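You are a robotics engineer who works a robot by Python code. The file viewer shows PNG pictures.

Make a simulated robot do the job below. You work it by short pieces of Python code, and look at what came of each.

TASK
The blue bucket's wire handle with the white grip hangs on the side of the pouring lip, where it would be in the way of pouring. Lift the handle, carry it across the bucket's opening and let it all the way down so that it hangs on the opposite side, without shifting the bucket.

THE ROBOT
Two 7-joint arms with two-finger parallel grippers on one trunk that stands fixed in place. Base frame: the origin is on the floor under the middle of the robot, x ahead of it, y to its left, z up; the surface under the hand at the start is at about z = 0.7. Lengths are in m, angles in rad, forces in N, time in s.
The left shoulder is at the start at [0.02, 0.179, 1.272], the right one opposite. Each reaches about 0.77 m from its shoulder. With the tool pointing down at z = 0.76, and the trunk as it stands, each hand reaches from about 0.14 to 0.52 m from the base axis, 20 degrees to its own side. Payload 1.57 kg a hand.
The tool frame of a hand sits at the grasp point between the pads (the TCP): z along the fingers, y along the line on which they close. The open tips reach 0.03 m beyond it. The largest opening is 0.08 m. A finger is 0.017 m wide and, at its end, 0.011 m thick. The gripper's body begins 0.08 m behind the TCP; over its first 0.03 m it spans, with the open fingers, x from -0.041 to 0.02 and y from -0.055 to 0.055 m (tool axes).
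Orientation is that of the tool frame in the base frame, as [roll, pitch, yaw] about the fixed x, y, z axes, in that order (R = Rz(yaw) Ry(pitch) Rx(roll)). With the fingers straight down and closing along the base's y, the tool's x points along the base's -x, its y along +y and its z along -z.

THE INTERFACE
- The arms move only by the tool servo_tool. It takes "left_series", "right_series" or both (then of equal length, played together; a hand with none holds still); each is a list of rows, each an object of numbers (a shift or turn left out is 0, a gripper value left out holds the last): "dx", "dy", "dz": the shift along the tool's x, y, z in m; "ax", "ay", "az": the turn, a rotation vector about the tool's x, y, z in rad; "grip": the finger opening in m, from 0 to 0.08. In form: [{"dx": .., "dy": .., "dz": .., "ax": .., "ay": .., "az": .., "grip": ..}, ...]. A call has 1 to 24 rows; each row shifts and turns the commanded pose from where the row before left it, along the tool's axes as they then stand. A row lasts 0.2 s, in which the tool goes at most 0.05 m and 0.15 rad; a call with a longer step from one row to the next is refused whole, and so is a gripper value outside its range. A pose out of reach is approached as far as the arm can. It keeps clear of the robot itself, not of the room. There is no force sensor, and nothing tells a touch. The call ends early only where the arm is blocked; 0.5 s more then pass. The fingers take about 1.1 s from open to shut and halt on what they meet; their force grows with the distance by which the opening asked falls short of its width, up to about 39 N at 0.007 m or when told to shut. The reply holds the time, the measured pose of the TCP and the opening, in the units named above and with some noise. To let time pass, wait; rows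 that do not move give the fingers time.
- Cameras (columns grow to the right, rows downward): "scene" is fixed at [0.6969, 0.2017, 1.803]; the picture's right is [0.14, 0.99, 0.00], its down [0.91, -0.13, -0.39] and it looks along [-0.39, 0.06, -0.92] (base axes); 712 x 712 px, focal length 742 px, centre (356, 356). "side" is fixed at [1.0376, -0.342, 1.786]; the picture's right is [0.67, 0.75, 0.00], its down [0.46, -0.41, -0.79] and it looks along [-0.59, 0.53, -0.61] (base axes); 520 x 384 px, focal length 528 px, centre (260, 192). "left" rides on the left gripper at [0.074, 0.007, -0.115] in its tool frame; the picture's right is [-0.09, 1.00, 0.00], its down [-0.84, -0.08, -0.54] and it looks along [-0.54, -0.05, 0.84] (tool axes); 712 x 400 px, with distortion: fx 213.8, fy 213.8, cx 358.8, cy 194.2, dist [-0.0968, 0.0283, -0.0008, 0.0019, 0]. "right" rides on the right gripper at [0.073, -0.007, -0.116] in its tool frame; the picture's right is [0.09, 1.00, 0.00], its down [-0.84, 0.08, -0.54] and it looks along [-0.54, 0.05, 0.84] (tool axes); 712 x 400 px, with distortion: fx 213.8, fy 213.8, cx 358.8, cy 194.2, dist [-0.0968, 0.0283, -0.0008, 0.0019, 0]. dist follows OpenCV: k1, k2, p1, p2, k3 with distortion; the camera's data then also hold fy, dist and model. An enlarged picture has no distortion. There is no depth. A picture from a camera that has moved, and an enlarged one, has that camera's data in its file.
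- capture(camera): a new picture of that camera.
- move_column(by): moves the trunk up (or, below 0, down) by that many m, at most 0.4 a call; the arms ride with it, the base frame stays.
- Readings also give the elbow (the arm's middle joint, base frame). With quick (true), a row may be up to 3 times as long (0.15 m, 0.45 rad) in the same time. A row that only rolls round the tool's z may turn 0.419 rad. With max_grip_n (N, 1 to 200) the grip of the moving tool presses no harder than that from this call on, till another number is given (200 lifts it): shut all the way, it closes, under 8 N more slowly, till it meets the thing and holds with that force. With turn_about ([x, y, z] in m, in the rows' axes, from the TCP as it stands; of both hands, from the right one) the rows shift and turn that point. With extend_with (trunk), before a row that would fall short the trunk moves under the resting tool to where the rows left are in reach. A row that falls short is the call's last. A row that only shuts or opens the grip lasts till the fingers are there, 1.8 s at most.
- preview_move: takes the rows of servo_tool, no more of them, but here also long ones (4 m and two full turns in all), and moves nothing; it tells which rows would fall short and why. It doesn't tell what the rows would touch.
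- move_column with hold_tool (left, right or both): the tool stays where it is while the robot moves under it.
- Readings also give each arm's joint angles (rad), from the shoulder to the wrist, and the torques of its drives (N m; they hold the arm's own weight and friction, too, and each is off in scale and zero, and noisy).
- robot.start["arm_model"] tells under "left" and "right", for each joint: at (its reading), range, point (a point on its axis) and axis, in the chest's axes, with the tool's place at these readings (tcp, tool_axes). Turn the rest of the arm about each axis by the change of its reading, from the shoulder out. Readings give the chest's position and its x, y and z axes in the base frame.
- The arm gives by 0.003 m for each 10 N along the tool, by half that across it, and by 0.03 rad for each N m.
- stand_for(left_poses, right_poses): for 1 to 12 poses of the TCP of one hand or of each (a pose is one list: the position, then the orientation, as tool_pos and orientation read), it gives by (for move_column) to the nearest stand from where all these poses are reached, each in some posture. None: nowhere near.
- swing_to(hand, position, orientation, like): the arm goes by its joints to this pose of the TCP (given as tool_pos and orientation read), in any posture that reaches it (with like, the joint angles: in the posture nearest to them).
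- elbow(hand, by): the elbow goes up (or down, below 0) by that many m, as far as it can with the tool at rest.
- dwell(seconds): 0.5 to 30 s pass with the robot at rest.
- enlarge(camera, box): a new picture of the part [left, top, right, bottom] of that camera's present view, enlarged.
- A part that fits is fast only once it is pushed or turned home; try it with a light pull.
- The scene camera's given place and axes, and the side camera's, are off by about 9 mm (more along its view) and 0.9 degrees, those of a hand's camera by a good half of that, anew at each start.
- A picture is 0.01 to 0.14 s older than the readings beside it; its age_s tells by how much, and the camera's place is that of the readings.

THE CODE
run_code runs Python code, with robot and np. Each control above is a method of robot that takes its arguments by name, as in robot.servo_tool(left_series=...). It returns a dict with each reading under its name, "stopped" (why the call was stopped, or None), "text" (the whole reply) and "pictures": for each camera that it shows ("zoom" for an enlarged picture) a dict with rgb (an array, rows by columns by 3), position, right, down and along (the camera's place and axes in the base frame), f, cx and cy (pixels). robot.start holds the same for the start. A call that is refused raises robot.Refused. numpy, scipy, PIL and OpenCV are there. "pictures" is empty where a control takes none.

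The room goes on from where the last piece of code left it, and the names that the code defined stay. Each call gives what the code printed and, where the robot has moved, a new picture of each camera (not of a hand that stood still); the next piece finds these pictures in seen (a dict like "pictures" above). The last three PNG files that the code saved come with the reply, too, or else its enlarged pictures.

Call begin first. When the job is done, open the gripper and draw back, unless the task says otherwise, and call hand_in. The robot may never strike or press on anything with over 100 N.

Request:
begin()

```text
The code runs in /workdir/runs/start0.
time_s: 0.0
left_tool_pos: [0.2674, 0.3926, 1.2999]
left_orientation: [-3.142, 0.0, -3.141]
left_width: 0.08
left_joint angles: [0.202, 2.035, 0.234, 1.74, 2.126, -1.894, 0.269]
left_joint torques: [4.3, 11.63, 3.45, -3.19, -0.06, -0.07, 0.03]
left_elbow: [0.0199, 0.4378, 1.4097]
right_tool_pos: [0.401, 0.0072, 1.261]
right_orientation: [-3.14, 0.0, -3.141]
right_width: 0.0801
right_joint angles: [1.817, 0.208, -1.213, 1.377, -1.393, 2.011, -1.888]
right_joint torques: [11.32, 0.49, 4.91, -0.54, 0.08, 0.04, 0.01]
right_elbow: [0.2987, -0.2116, 1.3516]
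trunk travel left (down, up): [-0.325, 0.245]
chest position: [0.0002, 0.0, 1.2715]
chest axes: [[1.0, 0.0, 0.0], [0.0, 1.0, 0.0], [0.0, 0.0, 1.0]]
at 0 s; pictures: scene, right, left, side
```

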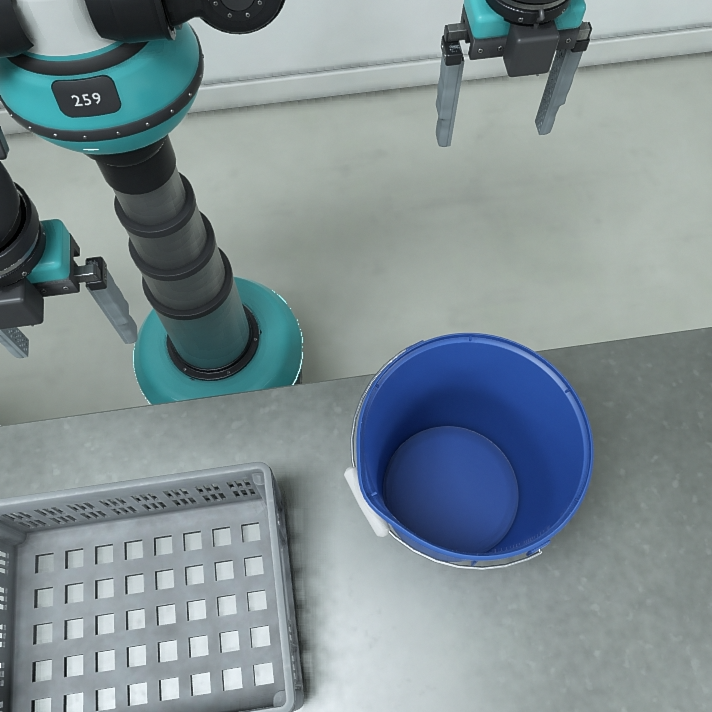

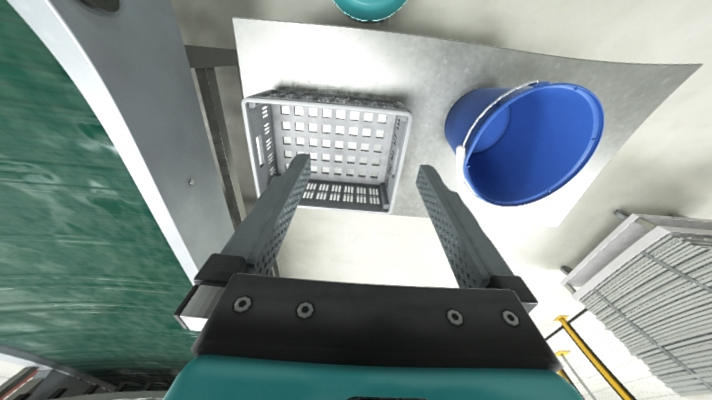

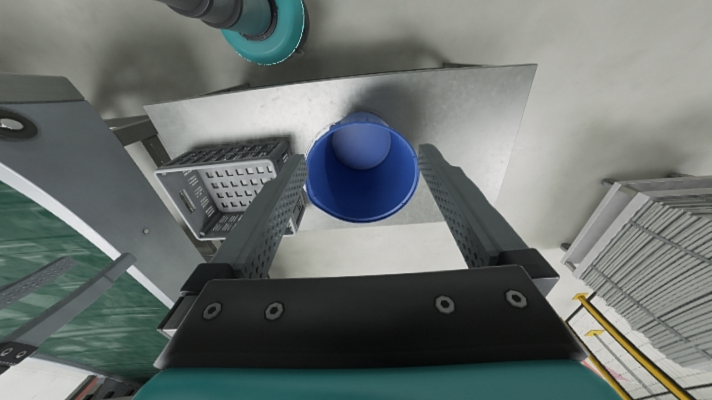

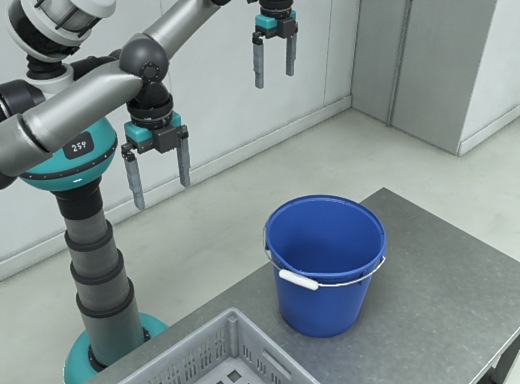

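```python
from PIL import Image
import json
print(robot.start.keys())
print(robot.start['arm_model'])
P={}
P['scene']=robot.enlarge(camera='scene',box=[325,310,615,600])['pictures']['zoom']
P['side']=robot.enlarge(camera='side',box=[245,180,405,345])['pictures']['zoom']
P['right']=robot.enlarge(camera='right',box=[430,60,620,220])['pictures']['zoom']
for k,v in P.items():
    print(k,{a:b for a,b in v.items() if a!='rgb'},v['rgb'].shape)
    Image.fromarray(v['rgb']).save(f'z_{k}.png')
```

```text
dict_keys(['stopped', 'text', 'time_s', 'left_tool_pos', 'left_orientation', 'left_width', 'left_joint angles', 'left_joint torques', 'left_elbow', 'right_tool_pos', 'right_orientation', 'right_width', 'right_joint angles', 'right_joint torques', 'right_elbow', 'trunk travel left (down, up)', 'chest position', 'chest axes', 'pictures', 'arm_model'])
{'left': {'at': [0.20193, 2.03505, 0.233, 1.73974, 2.12546, -1.89455, 0.2693], 'range': [[-1.15192, 2.96706], [-0.40143, 2.56563], [-2.56563, 2.56563], [0.03491, 2.51327], [-2.86234, 2.86234], [-2.00713, 2.00713], [-3.00197, 3.00197]], 'point': [[0.02, 0.1132, 0.0], [0.02, 0.1792, 0.0], [0.0122, 0.2573, 0.0383], [0.0196, 0.4367, 0.139], [0.1001, 0.4394, 0.1805], [0.2671, 0.3933, 0.2386], [0.2671, 0.3933, 0.1836]], 'axis': [[0.0, -1.0, 0.0], [0.9797, 0.0, 0.2006], [0.0898, -0.8941, -0.4387], [0.4008, 0.4357, -0.8059], [-0.9139, 0.2523, -0.3181], [-0.2661, -0.964, 0.0], [0.0, 0.0, 1.0]], 'slides': [False, False, False, False, False, False, False], 'tcp': [0.2671, 0.3933, 0.0286], 'tool_axes': [[-1.0, -0.0001, 0.0], [-0.0001, 1.0, 0.0], [0.0, 0.0, -1.0]]}, 'right': {'at': [1.81724, 0.20717, -1.21318, 1.37741, -1.39312, 2.00992, -1.88757], 'range': [[-1.15192, 2.96706], [-0.40143, 2.56563], [-2.56563, 2.56563], [0.03491, 2.51327], [-2.86234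, 2.86234], [-2.00713, 2.00713], [-3.00197, 3.00197]], 'point': [[0.02, -0.1132, 0.0], [0.02, -0.1792, 0.0], [0.1029, -0.1972, 0.0209], [0.2992, -0.2132, 0.0805], [0.3493, -0.1499, 0.1216], [0.4008, 0.0073, 0.1993], [0.4008, 0.0073, 0.1443]], 'axis': [[0.0, -1.0, 0.0], [0.2439, 0.0, -0.9698], [0.949, -0.2057, 0.2387], [-0.2983, -0.3426, 0.8909], [0.282, 0.8601, 0.4252], [-0.9502, 0.3115, 0.0001], [-0.0001, 0.0, -1.0]], 'slides': [False, False, False, False, False, False, False], 'tcp': [0.4008, 0.0073, -0.0107], 'tool_axes': [[-1.0, 0.0, 0.0001], [0.0, 1.0, 0.0], [-0.0001, 0.0, -1.0]]}}
scene {'position': array([0.6969, 0.2017, 1.803 ]), 'right': array([0.1407, 0.9901, 0.    ]), 'down': array([ 0.9106, -0.1294, -0.3925]), 'along': array([-0.3886,  0.0552, -0.9198]), 'f': 1820.7, 'cx': 76.1, 'cy': 112.9, 'age_s': 0.044} (712, 712, 3)
side {'position': array([ 1.0376, -0.342 ,  1.786 ]), 'right': array([0.6666, 0.7454, 0.    ]), 'down': array([ 0.4569, -0.4086, -0.7901]), 'along': array([-0.5889,  0.5267, -0.6129]), 'f': 1227.7, 'cx': 108.7, 'cy': 27.9, 'age_s': 0.045} (384, 520, 3)
right {'position': array([3.2730e-01, 9.0000e-04, 1.3775e+00]), 'right': array([-9.230e-02,  9.957e-01, -5.000e-04]), 'down': array([0.8361, 0.0778, 0.543 ]), 'along': array([ 0.5407,  0.0497, -0.8398]), 'f': 493.4, 'cx': -53.1, 'cy': 332.2, 'age_s': 0.033} (398, 712, 3)
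at 0 s; pictures: z_scene.png, z_side.png, z_right.png
```

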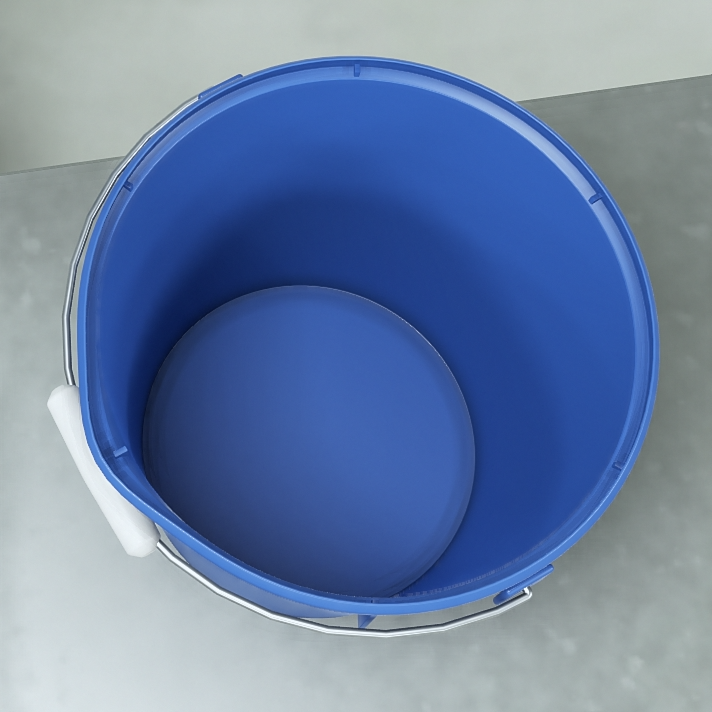

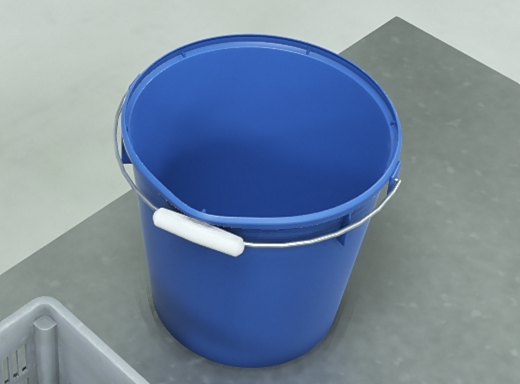

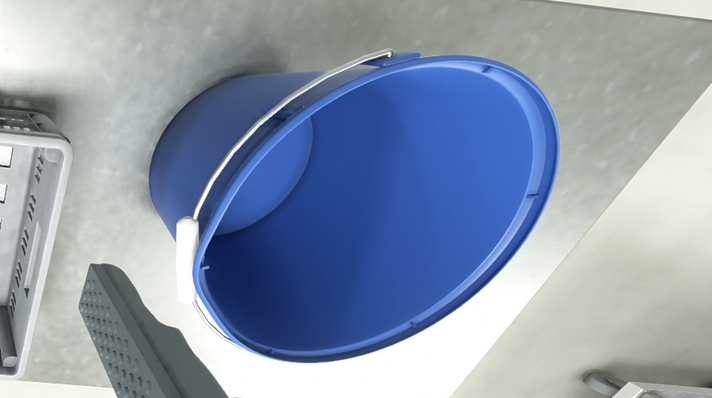

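```python
def ray(p,u,v):
    d=p['along']+p['right']*(u-p['cx'])/p['f']+p['down']*(v-p['cy'])/p['f']
    return np.array(p['position']),d/np.linalg.norm(d)
def tri(obs):
    A=np.zeros((3,3));b=np.zeros(3);rs=[ray(*o) for o in obs]
    for o,d in rs:
        M=np.eye(3)-np.outer(d,d);A+=M;b+=M@o
    x=np.linalg.solve(A,b)
    return x,[round(float(np.linalg.norm(np.cross(x-o,d))),4) for o,d in rs]
def proj(p,X):
    d=np.array(X)-p['position'];z=d@p['along']
    return np.array([p['cx']+p['f']*(d@p['right'])/z,p['cy']+p['f']*(d@p['down'])/z])
def onz(p,u,v,z):
    o,d=ray(p,u,v);return o+d*(z-o[2])/d[2]
print('grip end near robot',tri([(P['scene'],62,392),(P['side'],157,216),(P['right'],188,222)]))
print('grip end far',tri([(P['scene'],145,548),(P['side'],241,247),(P['right'],187,300)]))
print('pivot near',tri([(P['scene'],203,97),(P['right'],390,52)]))
print('pivot far',tri([(P['scene'],529,595),(P['side'],399,181)]))
Q={}
Q['a']=robot.enlarge(camera='scene',box=[325,440,445,560])['pictures']['zoom']
Q['b']=robot.enlarge(camera='side',box=[255,235,345,305])['pictures']['zoom']
Q['c']=robot.enlarge(camera='side',box=[320,230,400,300])['pictures']['zoom']
for k,v in Q.items():
    Image.fromarray(v['rgb']).save(f'z_{k}.png')
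```

```text
grip end near robot (array([0.47092228, 0.22971935, 0.94004417]), [0.0066, 0.0031, 0.0075])
grip end far (array([0.55056134, 0.25837806, 0.94090719]), [0.0068, 0.002, 0.007])
pivot near (array([0.32922971, 0.32334012, 0.95519761]), [0.0104, 0.0104])
pivot far (array([0.60162745, 0.42210973, 0.95371821]), [0.0023, 0.0023])
at 0 s; pictures: z_a.png, z_b.png, z_c.png
```

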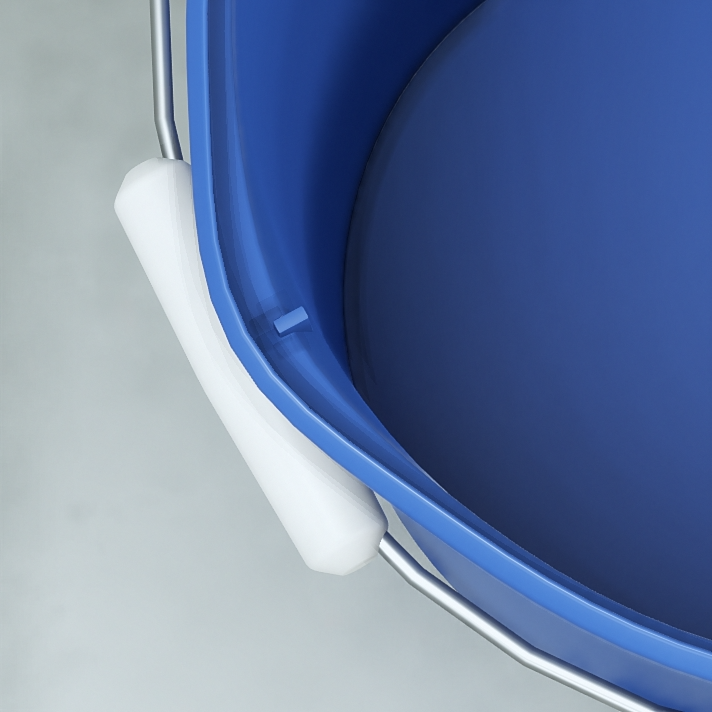

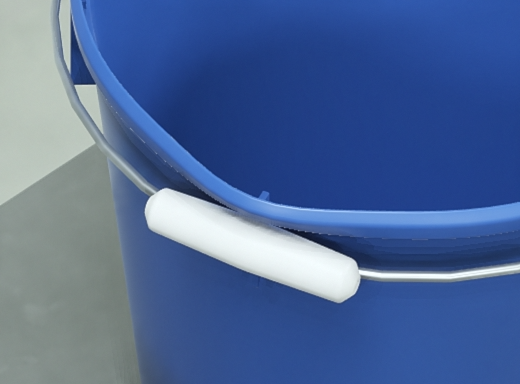

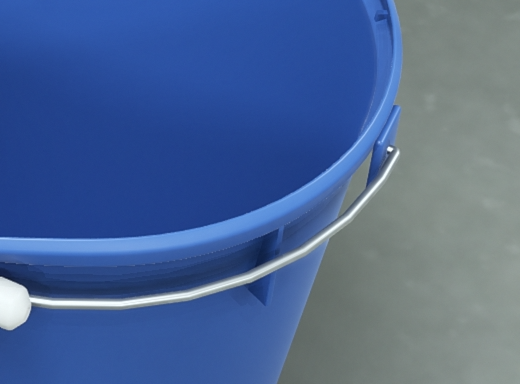

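```python
from scipy.spatial.transform import Rotation as Rot
np.set_printoptions(precision=4,suppress=True)
last=dict(robot.start)
def upd(r):
    for k,v in r.items():
        if k!='pictures': last[k]=v
    return r
def pose(h):
    return np.array(last[h+'_tool_pos'],float),Rot.from_euler('xyz',last[h+'_orientation']).as_matrix()
def mkrows(p0,R0,wps,ds=0.04,da=0.13):
    rows=[];p=p0.copy();R=R0.copy()
    for w in wps:
        pt,Rt=np.array(w[0],float),w[1];g=w[2] if len(w)>2 else None
        rv=Rot.from_matrix(R.T@Rt).as_rotvec()
        n=max(1,int(np.ceil(max(np.linalg.norm(pt-p)/ds,np.linalg.norm(rv)/da)-1e-9)))
        dp=(pt-p)/n;dR=Rot.from_rotvec(rv/n).as_matrix()
        for i in range(n):
            d=R.T@dp
            row=dict(dx=float(d[0]),dy=float(d[1]),dz=float(d[2]),ax=float(rv[0]/n),ay=float(rv[1]/n),az=float(rv[2]/n))
            if g is not None: row['grip']=float(g)
            rows.append(row);p=p+dp;R=R@dR
    return rows
def go(h,wps,ds=0.04,da=0.13,**kw):
    p,R=pose(h);rows=mkrows(p,R,wps,ds,da)
    for i in range(0,len(rows),24):
        r=upd(robot.servo_tool(**{h+'_series':rows[i:i+24]},**kw))
        if r['stopped'] or 'short' in r['text']:
            print('STOP',r['stopped'],r['text']);break
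    p,R=pose(h)
    print(h,'pos',p,'err',p-np.array(wps[-1][0]),'rot err',Rot.from_matrix(R@wps[-1][1].T).as_rotvec(),'w',last[h+'_width'],'j',last[h+'_joint angles'],'chest',last['chest position'][2])
    return r
def prev(h,wps,ds=0.2,da=0.5):
    p,R=pose(h);rows=mkrows(p,R,wps,ds,da)
    r=robot.preview_move(**{h+'_series':rows});print(len(rows),r['text']);return r
def rpy(R): return [float(a) for a in Rot.from_matrix(R).as_euler('xyz')]
def zoom(cam,box,name=None):
    z=robot.enlarge(camera=cam,box=[int(b) for b in box])['pictures']['zoom']
    if name: Image.fromarray(z['rgb']).save(name+'.png')
    return z
Rdown=np.array([[-1,0,0],[0,1,0],[0,0,-1.]])
L={}
L[0]=zoom('left',[255,100,470,230],'L0')
r=go('left',[([0.40,0.22,1.13],Rot.from_euler('z',0.35).as_matrix()@Rdown)])
print(r['text'])
print({k:v for k,v in r['pictures']['left'].items() if k!='rgb'})
```

```text
left pos [0.4017 0.2206 1.1293] err [ 0.0017  0.0006 -0.0007] rot err [0.0008 0.0024 0.0006] w 0.08 j [-0.74, 2.395, 0.651, 1.817, 2.098, -1.208, 1.044] chest 1.2701
time_s: 1.9
left_tool_pos: [0.4017, 0.2206, 1.1293]
left_orientation: [3.14, -0.002, -2.791]
left_width: 0.08
left_joint angles: [-0.74, 2.395, 0.651, 1.817, 2.098, -1.208, 1.044]
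left_joint torques: [11.2, 4.08, 3.54, -3.13, -0.14, -0.01, 0.02]
left_elbow: [0.1887, 0.3625, 1.4218]
right_tool_pos: [0.4008, 0.0074, 1.2611]
right_orientation: [-3.14, 0.0, -3.141]
right_width: 0.0801
right_joint angles: [1.82, 0.206, -1.213, 1.374, -1.393, 2.012, -1.888]
right_joint torques: [11.66, 0.27, 4.95, -0.74, 0.09, 0.09, 0.0]
right_elbow: [0.2987, -0.2116, 1.3516]
left joints allow a turn about the tool's z of: [4.189, -2.094]
trunk travel left (down, up): [-0.325, 0.245]
chest position: [-0.0007, 0.0008, 1.2701]
chest axes: [[1.0, 0.0, 0.0002], [0.0, 1.0, -0.0002], [-0.0002, 0.0002, 1.0]]
Traceback (most recent call last):
  File "code3", line 46, in <module>
    print({k:v for k,v in r['pictures']['left'].items() if k!='rgb'})
                          ~~~~~~~~~~~~~^^^^^^^^
KeyError: 'left'
at 2 s; pictures: scene, left, side, L0.png
```

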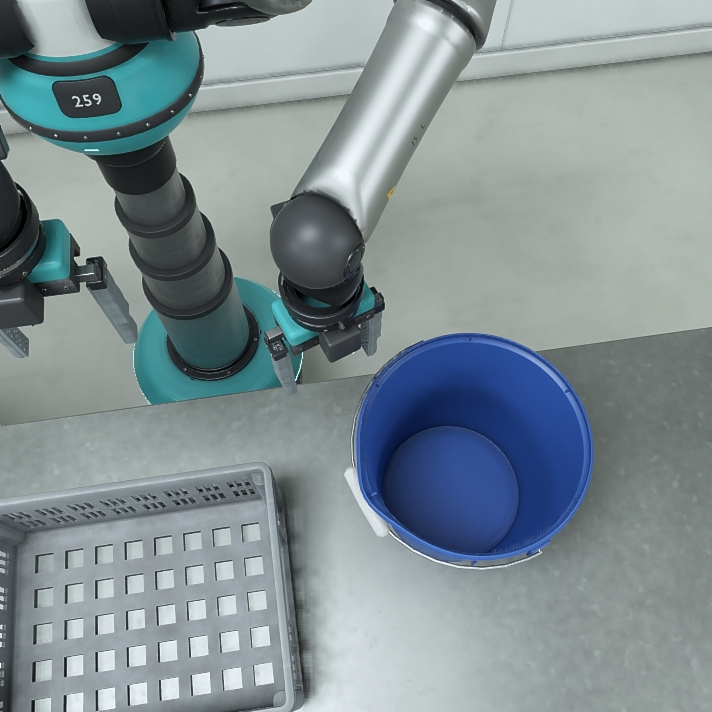

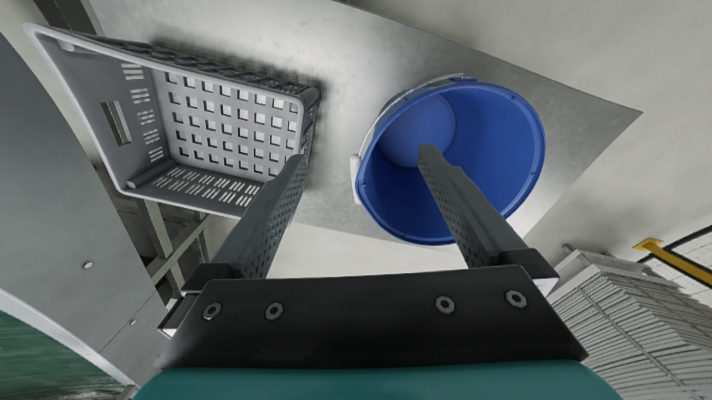

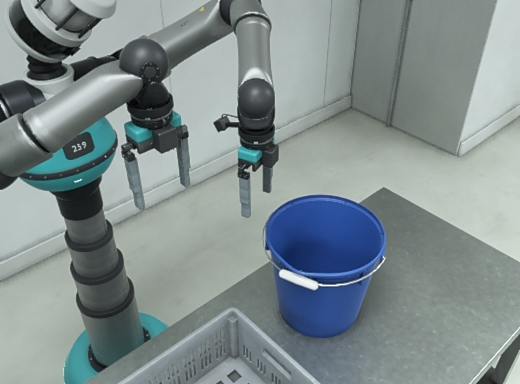

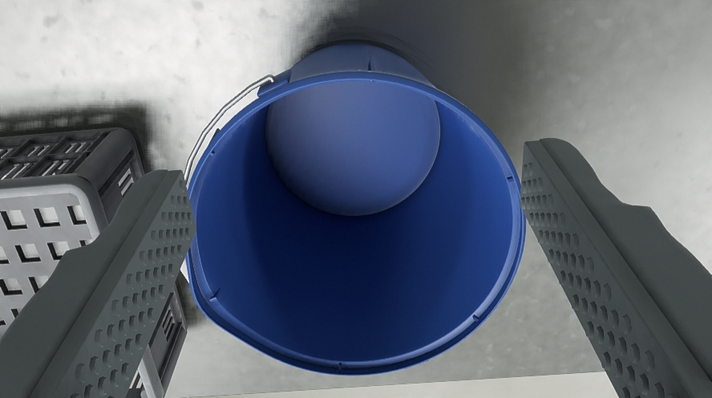

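```python
L[1]=zoom('left',[335,60,560,250],'L1')
L['1g']=zoom('left',[320,140,420,220],'L1g')
L['1p']=zoom('left',[400,55,500,115],'L1p')
for k in (1,'1g','1p'):print({a:b for a,b in L[k].items() if a!='rgb'})
```

```text
{'position': array([0.3268, 0.2002, 1.2443]), 'right': array([-0.2561,  0.9667, -0.0001]), 'down': array([0.8135, 0.2155, 0.5401]), 'along': array([ 0.5221,  0.1383, -0.8416]), 'f': 414.6, 'cx': 169.4, 'cy': 281.1, 'age_s': 0.046}
{'position': array([0.3268, 0.2002, 1.2443]), 'right': array([-0.2561,  0.9667, -0.0001]), 'down': array([0.8135, 0.2155, 0.5401]), 'along': array([ 0.5221,  0.1383, -0.8416]), 'f': 1051.4, 'cx': 300.2, 'cy': 269.5, 'age_s': 0.046}
{'position': array([0.3268, 0.2002, 1.2443]), 'right': array([-0.2561,  0.9667, -0.0001]), 'down': array([0.8135, 0.2155, 0.5401]), 'along': array([ 0.5221,  0.1383, -0.8416]), 'f': 1248.6, 'cx': -205.1, 'cy': 867.0, 'age_s': 0.046}
at 2 s; pictures: L1.png, L1g.png, L1p.png
```

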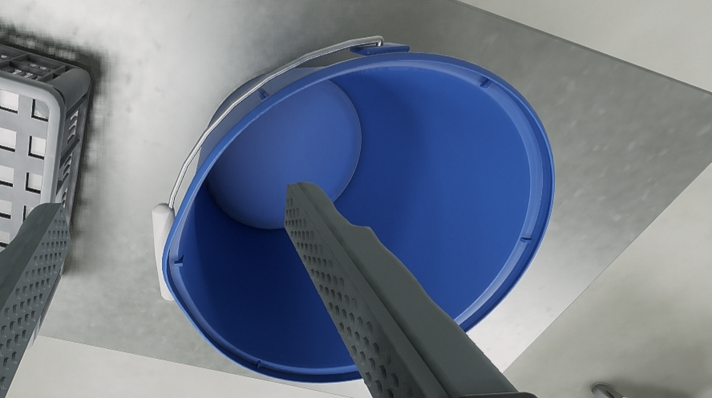

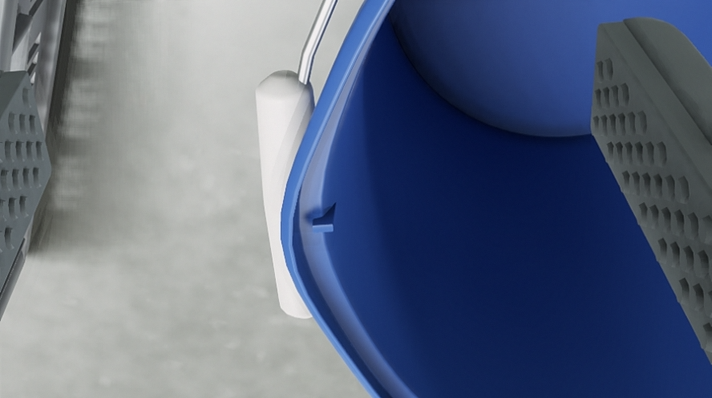

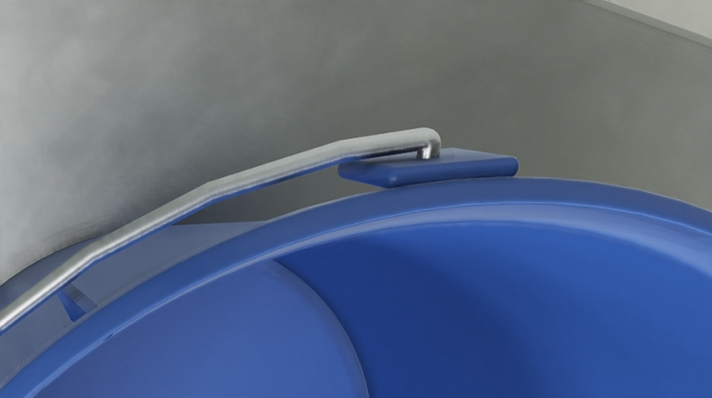

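```python
def Rz(a):return Rot.from_euler('z',a).as_matrix()
def Ry(a):return Rot.from_euler('y',a).as_matrix()
def Rx(a):return Rot.from_euler('x',a).as_matrix()
go('right',[([0.38,-0.17,1.22],Rdown)])
go('left',[([0.43,0.17,1.02],Rz(0.5)@Ry(-0.45)@Rdown)])
L[2]=zoom('left',[330,50,640,290],'L2')
c=robot.capture(camera='left')['pictures']['left']
print({a:b for a,b in c.items() if a!='rgb'})
g=proj(c,[0.51,0.244,0.94]);print(g)
L['2g']=zoom('left',[g[0]-70,g[1]-50,g[0]+70,g[1]+50],'L2g')
```

```text
right pos [ 0.3798 -0.1704  1.2214] err [-0.0002 -0.0004  0.0014] rot err [ 0.0006 -0.002   0.0026] w 0.0801 j [1.946, 0.833, -1.515, 1.798, -1.239, 1.831, -2.126] chest 1.2722
left pos [0.432  0.1691 1.0233] err [ 0.002  -0.0009  0.0033] rot err [ 0.0059  0.0054 -0.0037] w 0.08 j [-1.087, 2.569, 0.745, 2.044, 1.227, -1.066, 2.019] chest 1.2704
{'position': array([0.3249, 0.1188, 1.0935]), 'right': array([-0.3987,  0.9158,  0.0469]), 'down': array([0.4951, 0.1719, 0.8517]), 'along': array([ 0.7719,  0.3629, -0.5219]), 'f': 213.8, 'cx': 358.8, 'cy': 194.2, 'fy': 213.8, 'dist': array([-0.0968,  0.0283, -0.0008,  0.0019,  0.    ]), 'model': 'radial', 'age_s': 0.051}
[385.6098 180.2047]
at 5 s; pictures: scene, right, left, side, L2.png, L2g.png
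```

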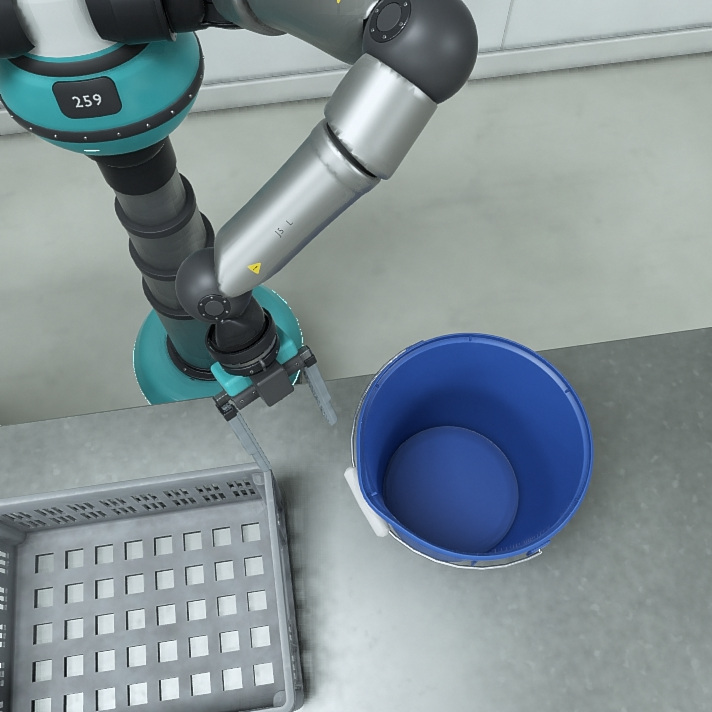

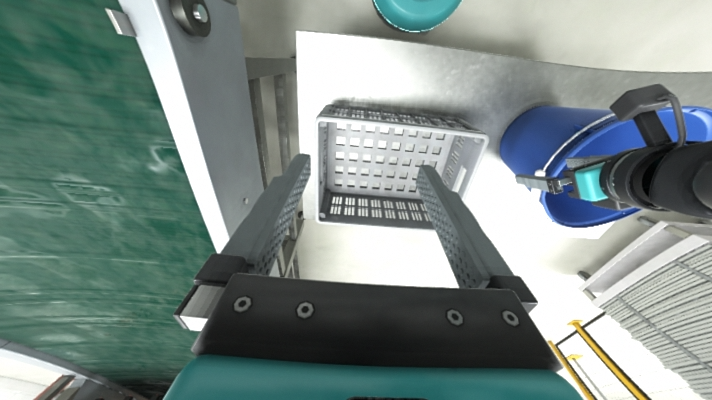

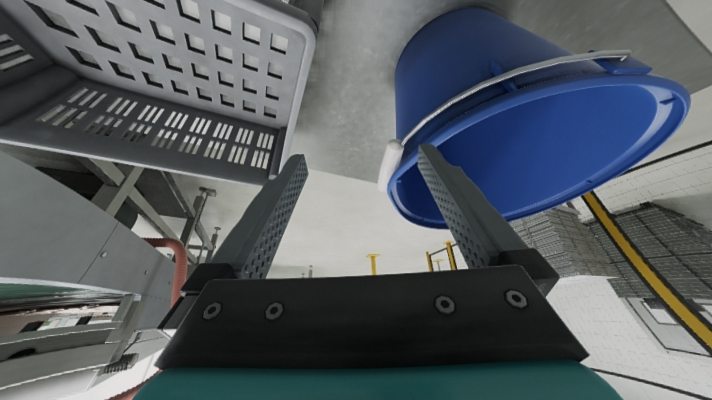

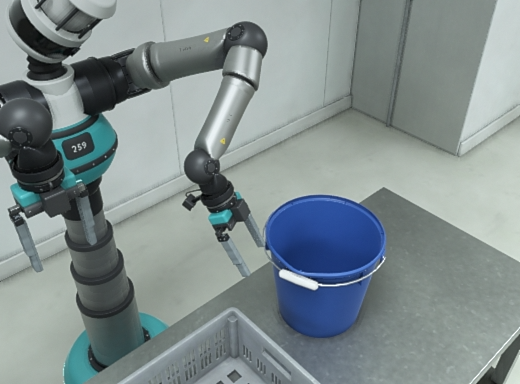

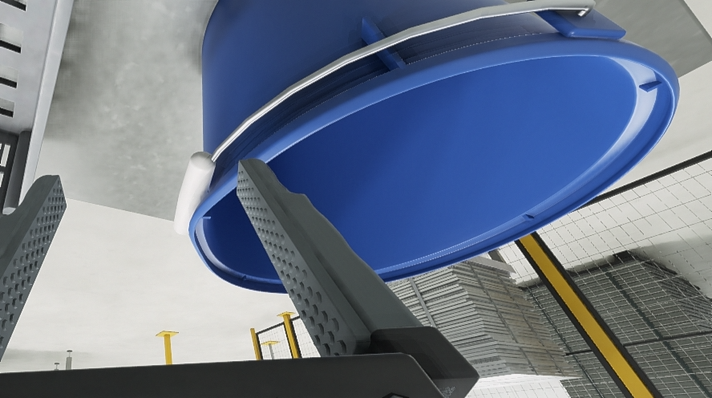

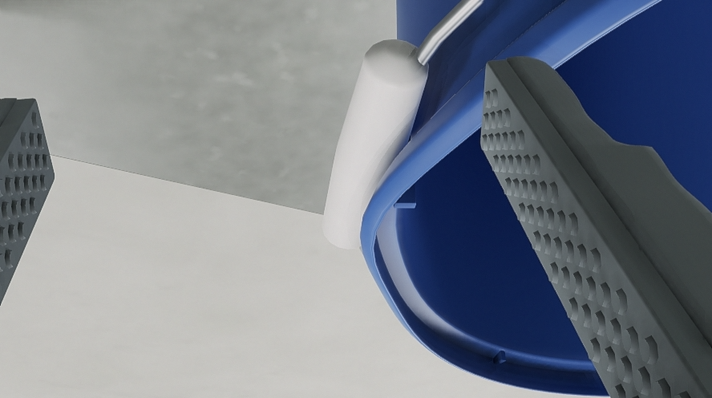

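```python
from scipy.optimize import least_squares
obs=[]
def add(n,cam,p,u,v,s=1.5):obs.append((n,cam,p,u,v,s))
add('pn','left',L[0],270,77);add('pn','left',L['1p'],431,137,3);add('pn','left',L[2],589,4,2);add('pn','right',P['right'],390,52);add('pn','scene',P['scene'],203,97,5)
add('gn','scene',Q['a'],173,163,4);add('gn','side',Q['b'],157,195,4);add('gn','left',L['1g'],304,84,3);add('gn','left',L['2g'],420,61,3);add('gn','right',P['right'],195,220,2)
add('rib0','scene',Q['a'],304,313,3);add('rib0','side',Q['b'],265,193,3);add('rib0','left',L['1g'],332,228,3);add('rib0','left',L['2g'],414,206,3);add('rib0','left',L[0],217,291,2);add('rib0','right',P['right'],208,268,2)
add('pf','scene',P['scene'],529,595,2);add('pf','side',Q['c'],396,152,3)
add('gf','scene',Q['a'],383,543,3);add('gf','side',Q['b'],360,274,3)
# rim ribs
add('rib2','scene',P['scene'],357,73,3);add('rib2','left',L[1],482,84,2);add('rib2','left',L[2],643,87,3);add('rib2','right',P['right'],484,71,2)
add('rib3','scene',P['scene'],592,201,3);add('rib3','left',L[1],522,239,2);add('rib3','left',L[2],527,215,3);add('rib3','right',P['right'],528,194,2);add('rib3','left',L[0],508,179,2)
add('rib4','scene',P['scene'],614,466,3);add('rib4','left',L[0],474,316,2);add('rib4','right',P['right'],412,323,2)
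add('rib5','left',L[0],340,362,2);add('rib5','left',L[1],260,360,2);add('rib5','left',L['2g'],503,352,4)
cams=['left','right','scene','side']
def corr(p,c):
    B=np.stack([p['right'],p['down'],p['along']],1)
    B2=B@Rot.from_rotvec(c[3:]).as_matrix()
    q=dict(p);q['position']=p['position']+B@c[:3];q['right'],q['down'],q['along']=B2.T
    return q
def solve(obs):
    names=sorted(set(o[0] for o in obs))
    X0=[tri([(o[2],o[3],o[4]) for o in obs if o[0]==n])[0] for n in names]
    sig={'left':[.003]*3+[.006]*3,'right':[.003]*3+[.006]*3,'scene':[.005,.005,.009]+[.01]*3,'side':[.005,.005,.009]+[.01]*3}
    def res(x):
        C={c:x[6*i:6*i+6] for i,c in enumerate(cams)};X=dict(zip(names,x[24:].reshape(-1,3)))
        r=[]
        for n,cam,p,u,v,s in obs:
            r+=list((proj(corr(p,C[cam]),X[n])-[u,v])/np.hypot(s,p['f']*0.002 if cam=='left' else 0))
        for c in cams:r+=list(C[c]/sig[c])
        return np.array(r)
    s=least_squares(res,np.r_[np.zeros(24),np.ravel(X0)],loss='soft_l1',x_scale=0.01)
    x=s.x
    return {c:x[6*i:6*i+6] for i,c in enumerate(cams)},dict(zip(names,x[24:].reshape(-1,3))),res(x)
C,X,rr=solve(obs)
for k in C:print(k,C[k])
for k in X:print(k,X[k])
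for i,o in enumerate(obs):print(o[0],o[1],rr[2*i:2*i+2].round(1),end='; ')
```

```text
left [ 0.0005  0.0115  0.0035 -0.0062 -0.0042 -0.0024]
right [-0.0029 -0.0007 -0.0013  0.0026 -0.0021  0.0015]
scene [ 0.0007 -0.0021 -0.0018  0.012   0.0033  0.0026]
side [-0.     -0.0007  0.003   0.0039  0.0002 -0.0002]
gf [0.5437 0.2657 0.9421]
gn [0.463  0.2361 0.9433]
pf [0.5927 0.4297 0.9509]
pn [0.319  0.3313 0.951 ]
rib0 [0.5011 0.2561 0.9605]
rib2 [0.3254 0.4037 0.9586]
rib3 [0.4111 0.5051 0.9585]
rib4 [0.5417 0.4812 0.9596]
rib5 [0.5855 0.3564 0.9578]
pn left [ 0.  -0.7]; pn left [-0.8  0.4]; pn left [0.1 0.5]; pn right [-0.  -0.7]; pn scene [ 2.2 -2. ]; gn scene [ 0.  -0.3]; gn side [0.7 0.2]; gn left [-0.3 -0.2]; gn left [0.3 0.1]; gn right [-0.6  0. ]; rib0 scene [-0.2  0.1]; rib0 side [ 0.1 -0.1]; rib0 left [0.2 0.1]; rib0 left [ 0.4 -0.4]; rib0 left [-0.1  2.8]; rib0 right [-0.1 -0.1]; pf scene [0. 0.]; pf side [-0. -0.]; gf scene [0.2 0.2]; gf side [-0.5 -0.1]; rib2 scene [-0.2  0.2]; rib2 left [-0.   0.5]; rib2 left [ 0.2 -0.5]; rib2 right [0.2 0.1]; rib3 scene [-0.2  0.2]; rib3 left [ 0.3 -0.2]; rib3 left [-0.2 -0. ]; rib3 right [0.2 0.7]; rib3 left [-0.1 -0.6]; rib4 scene [ 0.  -0.1]; rib4 left [ 0. -0.]; rib4 right [-0.1  0.1]; rib5 left [-0.  0.]; rib5 left [-0.2  0.3]; rib5 left [ 0.3 -0.2];
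at 5 s; pictures: none, as the robot has not moved
```

```python
p,R=pose('left')
L['t']=zoom('left',[280,125,450,205],'Lt')
for c in (np.zeros(6),C['left']):
    q=corr(L['t'],c)
    print([proj(q,p+R@np.array([x,y,0.03])).round() for y in (-.04,.04) for x in (0.0085,0,-0.0085)])
Rr=zoom('right',[280,125,450,205],'Rt')
p,R=pose('right')
for c in (np.zeros(6),C['right']):
    q=corr(Rr,c)
    print([proj(q,p+R@np.array([x,y,0.03])).round() for y in (-.04,.04) for x in (0.0085,0,-0.0085)])
```

```text
[array([109., 221.]), array([120., 261.]), array([129., 299.]), array([550., 183.]), array([548., 226.]), array([546., 266.])]
[array([105., 148.]), array([116., 191.]), array([126., 232.]), array([556., 108.]), array([554., 154.]), array([552., 197.])]
[array([112., 161.]), array([114., 205.]), array([116., 246.]), array([556., 199.]), array([545., 240.]), array([535., 280.])]
[array([132., 169.]), array([134., 212.]), array([135., 253.]), array([571., 206.]), array([560., 247.]), array([550., 286.])]
at 5 s; pictures: Lt.png, Rt.png
```

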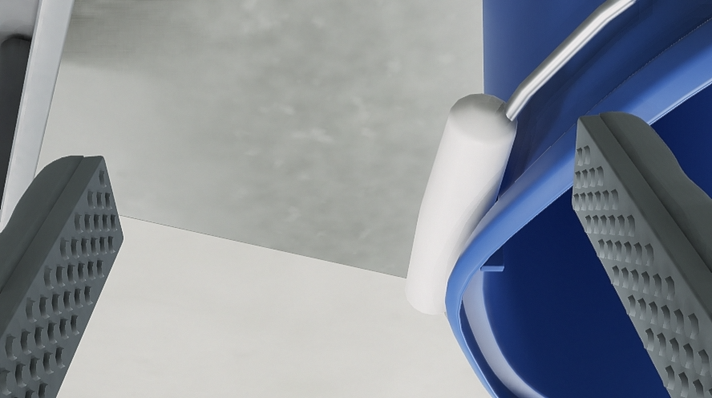

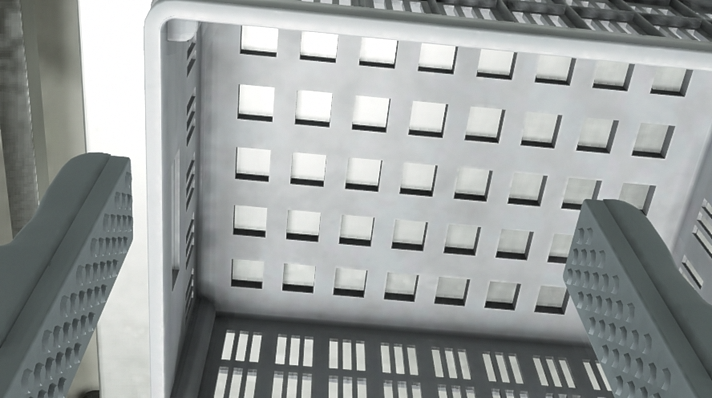

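```python
known=[]
p,R=pose('left')
for (x,y),(u,v) in zip([(.0085,-.04),(-.0085,-.04),(.0085,.04),(-.0085,.04)],[(103,156),(123,237),(578,118),(572,203)]):
    known.append(('left',L['t'],p+R@np.array([x,y,.03]),u,v,4))
p,R=pose('right')
for (x,y),(u,v) in zip([(.0085,-.04),(-.0085,-.04),(.0085,.04),(-.0085,.04)],[(130,158),(133,240),(584,199),(563,278)]):
    known.append(('right',Rr,p+R@np.array([x,y,.03]),u,v,4))
def solve(obs):
    names=sorted(set(o[0] for o in obs))
    X0=[tri([(o[2],o[3],o[4]) for o in obs if o[0]==n])[0] for n in names]
    sig={'left':[.005]*3+[.008]*3,'right':[.005]*3+[.008]*3,'scene':[.005,.005,.009]+[.012]*3,'side':[.005,.005,.009]+[.012]*3}
    def res(x):
        C={c:x[6*i:6*i+6] for i,c in enumerate(cams)};X=dict(zip(names,x[24:].reshape(-1,3)))
        r=[]
        for n,cam,p,u,v,s in obs:
            r+=list((proj(corr(p,C[cam]),X[n])-[u,v])/np.hypot(s,p['f']*0.003 if cam=='left' else 0))
        for cam,p,Xk,u,v,s in known:
            r+=list((proj(corr(p,C[cam]),Xk)-[u,v])/s)
        for c in cams:r+=list(C[c]/sig[c])
        return np.array(r)
    s=least_squares(res,np.r_[np.zeros(24),np.ravel(X0)],loss='soft_l1',x_scale=0.01)
    x=s.x
    return {c:x[6*i:6*i+6] for i,c in enumerate(cams)},dict(zip(names,x[24:].reshape(-1,3))),res(x)
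C,X,rr=solve(obs)
for k in C:print(k,C[k])
for k in X:print(k,X[k])
print(rr[2*len(obs):].round(1))
O=(X['pn']+X['pf'])/2;A=X['pf']-X['pn'];print(O,np.linalg.norm(A),np.degrees(np.arctan2(A[1],A[0])));A[2]=0;A/=np.linalg.norm(A)
U=np.array([A[1],-A[0],0]);Z=np.array([0,0,1.])
def loc(x):return np.array([(x-O)@A,(x-O)@U,(x-O)@Z])
for k in X:print(k,loc(X[k]),np.hypot(*loc(X[k])[:2]))
# rim outer silhouette
sc=corr(P['scene'],C['scene']);sd=corr(P['side'],C['side']);l0=corr(L[0],C['left']);l1=corr(L[1],C['left'])
for z in (0.96,0.965,0.97):
    print(z)
    for q,pts in ((sc,[(357,57),(660,352),(560,130),(600,522),(400,615),(78,320),(100,478)]),(sd,[(240,35),(403,140),(350,60),(150,66)]),(l0,[(350,374),(526,225),(360,71)]),(l1,[(555,180),(420,53),(320,383)])):
        print([round(float(np.hypot(*loc(onz(q,u,v,z))[:2])),4) for u,v in pts])
```

```text
left [-0.0014  0.0076  0.0094 -0.0177 -0.0018 -0.0021]
right [-0.0037 -0.      0.0038  0.     -0.0022 -0.0005]
scene [ 0.0009 -0.0013  0.0019  0.0078  0.0031  0.0043]
side [ 0.0002 -0.      0.0035  0.001   0.0013 -0.0004]
gf [0.5468 0.2648 0.9394]
gn [0.4662 0.2354 0.9404]
pf [0.596  0.4284 0.9485]
pn [0.3234 0.3302 0.9468]
rib0 [0.5041 0.2554 0.9575]
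rib2 [0.3293 0.4028 0.9543]
rib3 [0.4146 0.5038 0.955 ]
rib4 [0.5452 0.4798 0.9572]
rib5 [0.5882 0.3555 0.9563]
[ 0.5 -0.6  1.   0.9 -0.7 -1.3 -0.7  0.4  0.2 -0.2  0.1  1.   0.  -0.7
 -0.3  0.2 -0.3  1.5  1.9 -2.2 -0.2 -0.3 -0.7 -0.   0.8  0.  -0.3 -0.1
  0.2 -0.3  0.2  0.6  0.3  0.4  0.  -0.   0.4  0.1  0.1 -0. ]
[0.4597 0.3793 0.9477] 0.2896955667962573 19.803546864923586
gf [ 0.0432  0.1373 -0.0082] 0.14390080273957104
gn [-0.0426  0.1376 -0.0072] 0.14407066105899627
pf [ 0.1448 -0.      0.0008] 0.14484540988138928
pn [-0.1448 -0.     -0.0008] 0.1448454098813893
rib0 [-0.0002  0.1316  0.0098] 0.13159968797974592
rib2 [-0.1147 -0.0663  0.0066] 0.13243864482430087
rib3 [-0.0003 -0.1324  0.0074] 0.1324432564934139
rib4 [ 0.1145 -0.0655  0.0095] 0.13195950965463032
rib5 [0.1129 0.066  0.0086] 0.13076053304702126
0.96
[0.1397, 0.1403, 0.1436, 0.1401, 0.1384, 0.1384, 0.1492]
[0.1431, 0.1402, 0.1453, 0.1397]
[0.1433, 0.14, 0.1376]
[0.1417, 0.1392, 0.143]
0.965
[0.1373, 0.1388, 0.1411, 0.1397, 0.139, 0.1384, 0.1498]
[0.1368, 0.1395, 0.14, 0.1361]
[0.1389, 0.1388, 0.139]
[0.1383, 0.1395, 0.1375]
0.97
[0.1349, 0.1374, 0.1385, 0.1394, 0.1397, 0.1384, 0.1505]
[0.1305, 0.139, 0.1348, 0.1327]
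[0.1345, 0.1376, 0.1403]
[0.1349, 0.1398, 0.132]
at 5 s; pictures: none, as the robot has not moved
```

```python
sil=[('left',L['2g'],[(362,66),(323,228),(428,78),(411,138)]),('left',L['1g'],[(256,95),(279,303)]),('scene',Q['a'],[(115,207),(306,563),(205,375)]),('side',Q['b'],[(149,229),(338,302),(166,189),(351,260)])]
def resg(x):
    c=O+U*x[0]+Z*x[1];r=[]
    for cam,p,pts in sil:
        for u,v in pts:
            o,d=ray(corr(p,C[cam]),u,v);n=np.cross(d,A);n/=np.linalg.norm(n)
            r.append(abs((c-o)@n)-x[2])
    return np.array(r)
s=least_squares(resg,[0.145,-0.008,0.011]);print(s.x,resg(s.x))
G=s.x
# wall silhouette distances from the vertical axis, with the height of the nearest point
for cam,p,pts in [('side',P['side'],[(135,180),(145,250),(152,300),(366,235),(350,280),(338,315)]),('left',L[2],[(203,145),(202,60)]),('left',L['t'],[(484,90),(483,5)]),('right',P['right'],[(160,220),(300,72)])]:
    for u,v in pts:
        o,d=ray(corr(p,C[cam]),u,v);t=-((o-O)[:2]@d[:2])/(d[:2]@d[:2]);x=o+t*d;l=loc(x)
        print(cam,l,np.hypot(*l[:2]))
# crate top corner
print(tri([(corr(robot.start['pictures']['scene'],C['scene']),266,465),(corr(robot.start['pictures']['side'],C['side']),233,309)]))
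```

```text
[ 0.1432 -0.0083  0.0089] [ 0.0002 -0.0005 -0.      0.0012 -0.0001  0.0005 -0.      0.0002  0.0001
  0.0001 -0.0004 -0.0007 -0.0005]
side [-0.1102  0.0551 -0.0704] 0.12318818551028828
side [-0.0997  0.0482 -0.1787] 0.11073098817634267
side [-0.0916  0.0431 -0.263 ] 0.10117833251647732
side [ 0.1188 -0.0238 -0.1108] 0.12117788897410271
side [ 0.111  -0.0232 -0.1845] 0.11345140326461445
side [ 0.1051 -0.0227 -0.2455] 0.10750823195411716
left [ 0.0405  0.1123 -0.1079] 0.11934421806876608
left [ 0.0409  0.0928 -0.2602] 0.10143841415176856
left [ 0.0404  0.1131 -0.1009] 0.1201166538027208
left [ 0.0409  0.1067 -0.1507] 0.11424617082390874
right [ 0.0627  0.086  -0.2493] 0.10643605887067278
right [-0.103  -0.0428 -0.181 ] 0.11155408051032172
(array([0.4269, 0.1259, 0.865 ]), [0.0004, 0.0004])
at 5 s; pictures: none, as the robot has not moved
```

```python
import cv2
def W(a,u,z):return O+a*A+u*U+z*Z
def ortho(p,z,box=(-0.17,0.17,0.0,0.17),res=0.00035):
    a=np.arange(box[0],box[1],res);u=np.arange(box[2],box[3],res)
    aa,uu=np.meshgrid(a,u)
    Xw=O+aa[...,None]*A+uu[...,None]*U+z*Z-p['position']
    zz=Xw@p['along'];mx=p['cx']+p['f']*(Xw@p['right'])/zz;my=p['cy']+p['f']*(Xw@p['down'])/zz
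    im=cv2.remap(p['rgb'],mx.astype('f4'),my.astype('f4'),cv2.INTER_LINEAR)
    im=np.ascontiguousarray(im)
    for rad,col in ((0.139,(255,255,0)),(0.15,(255,0,0))):
        cv2.circle(im,(int(-box[0]/res),int(-box[2]/res)),int(rad/res),col,1)
    for t in np.arange(-0.16,0.17,0.02):
        x=int((t-box[0])/res);cv2.line(im,(x,0),(x,8),(0,0,0),1);cv2.putText(im,'%d'%round(t*1000),(x-10,20),0,0.35,(255,255,255))
    return im
Image.fromarray(np.vstack([ortho(sc,0.015),ortho(sc,-0.005)])).save('o1.png')
Image.fromarray(np.vstack([ortho(l1,0.015),ortho(l1,-0.005)])).save('o2.png')
```

```text
at 5 s; pictures: o1.png, o2.png
```

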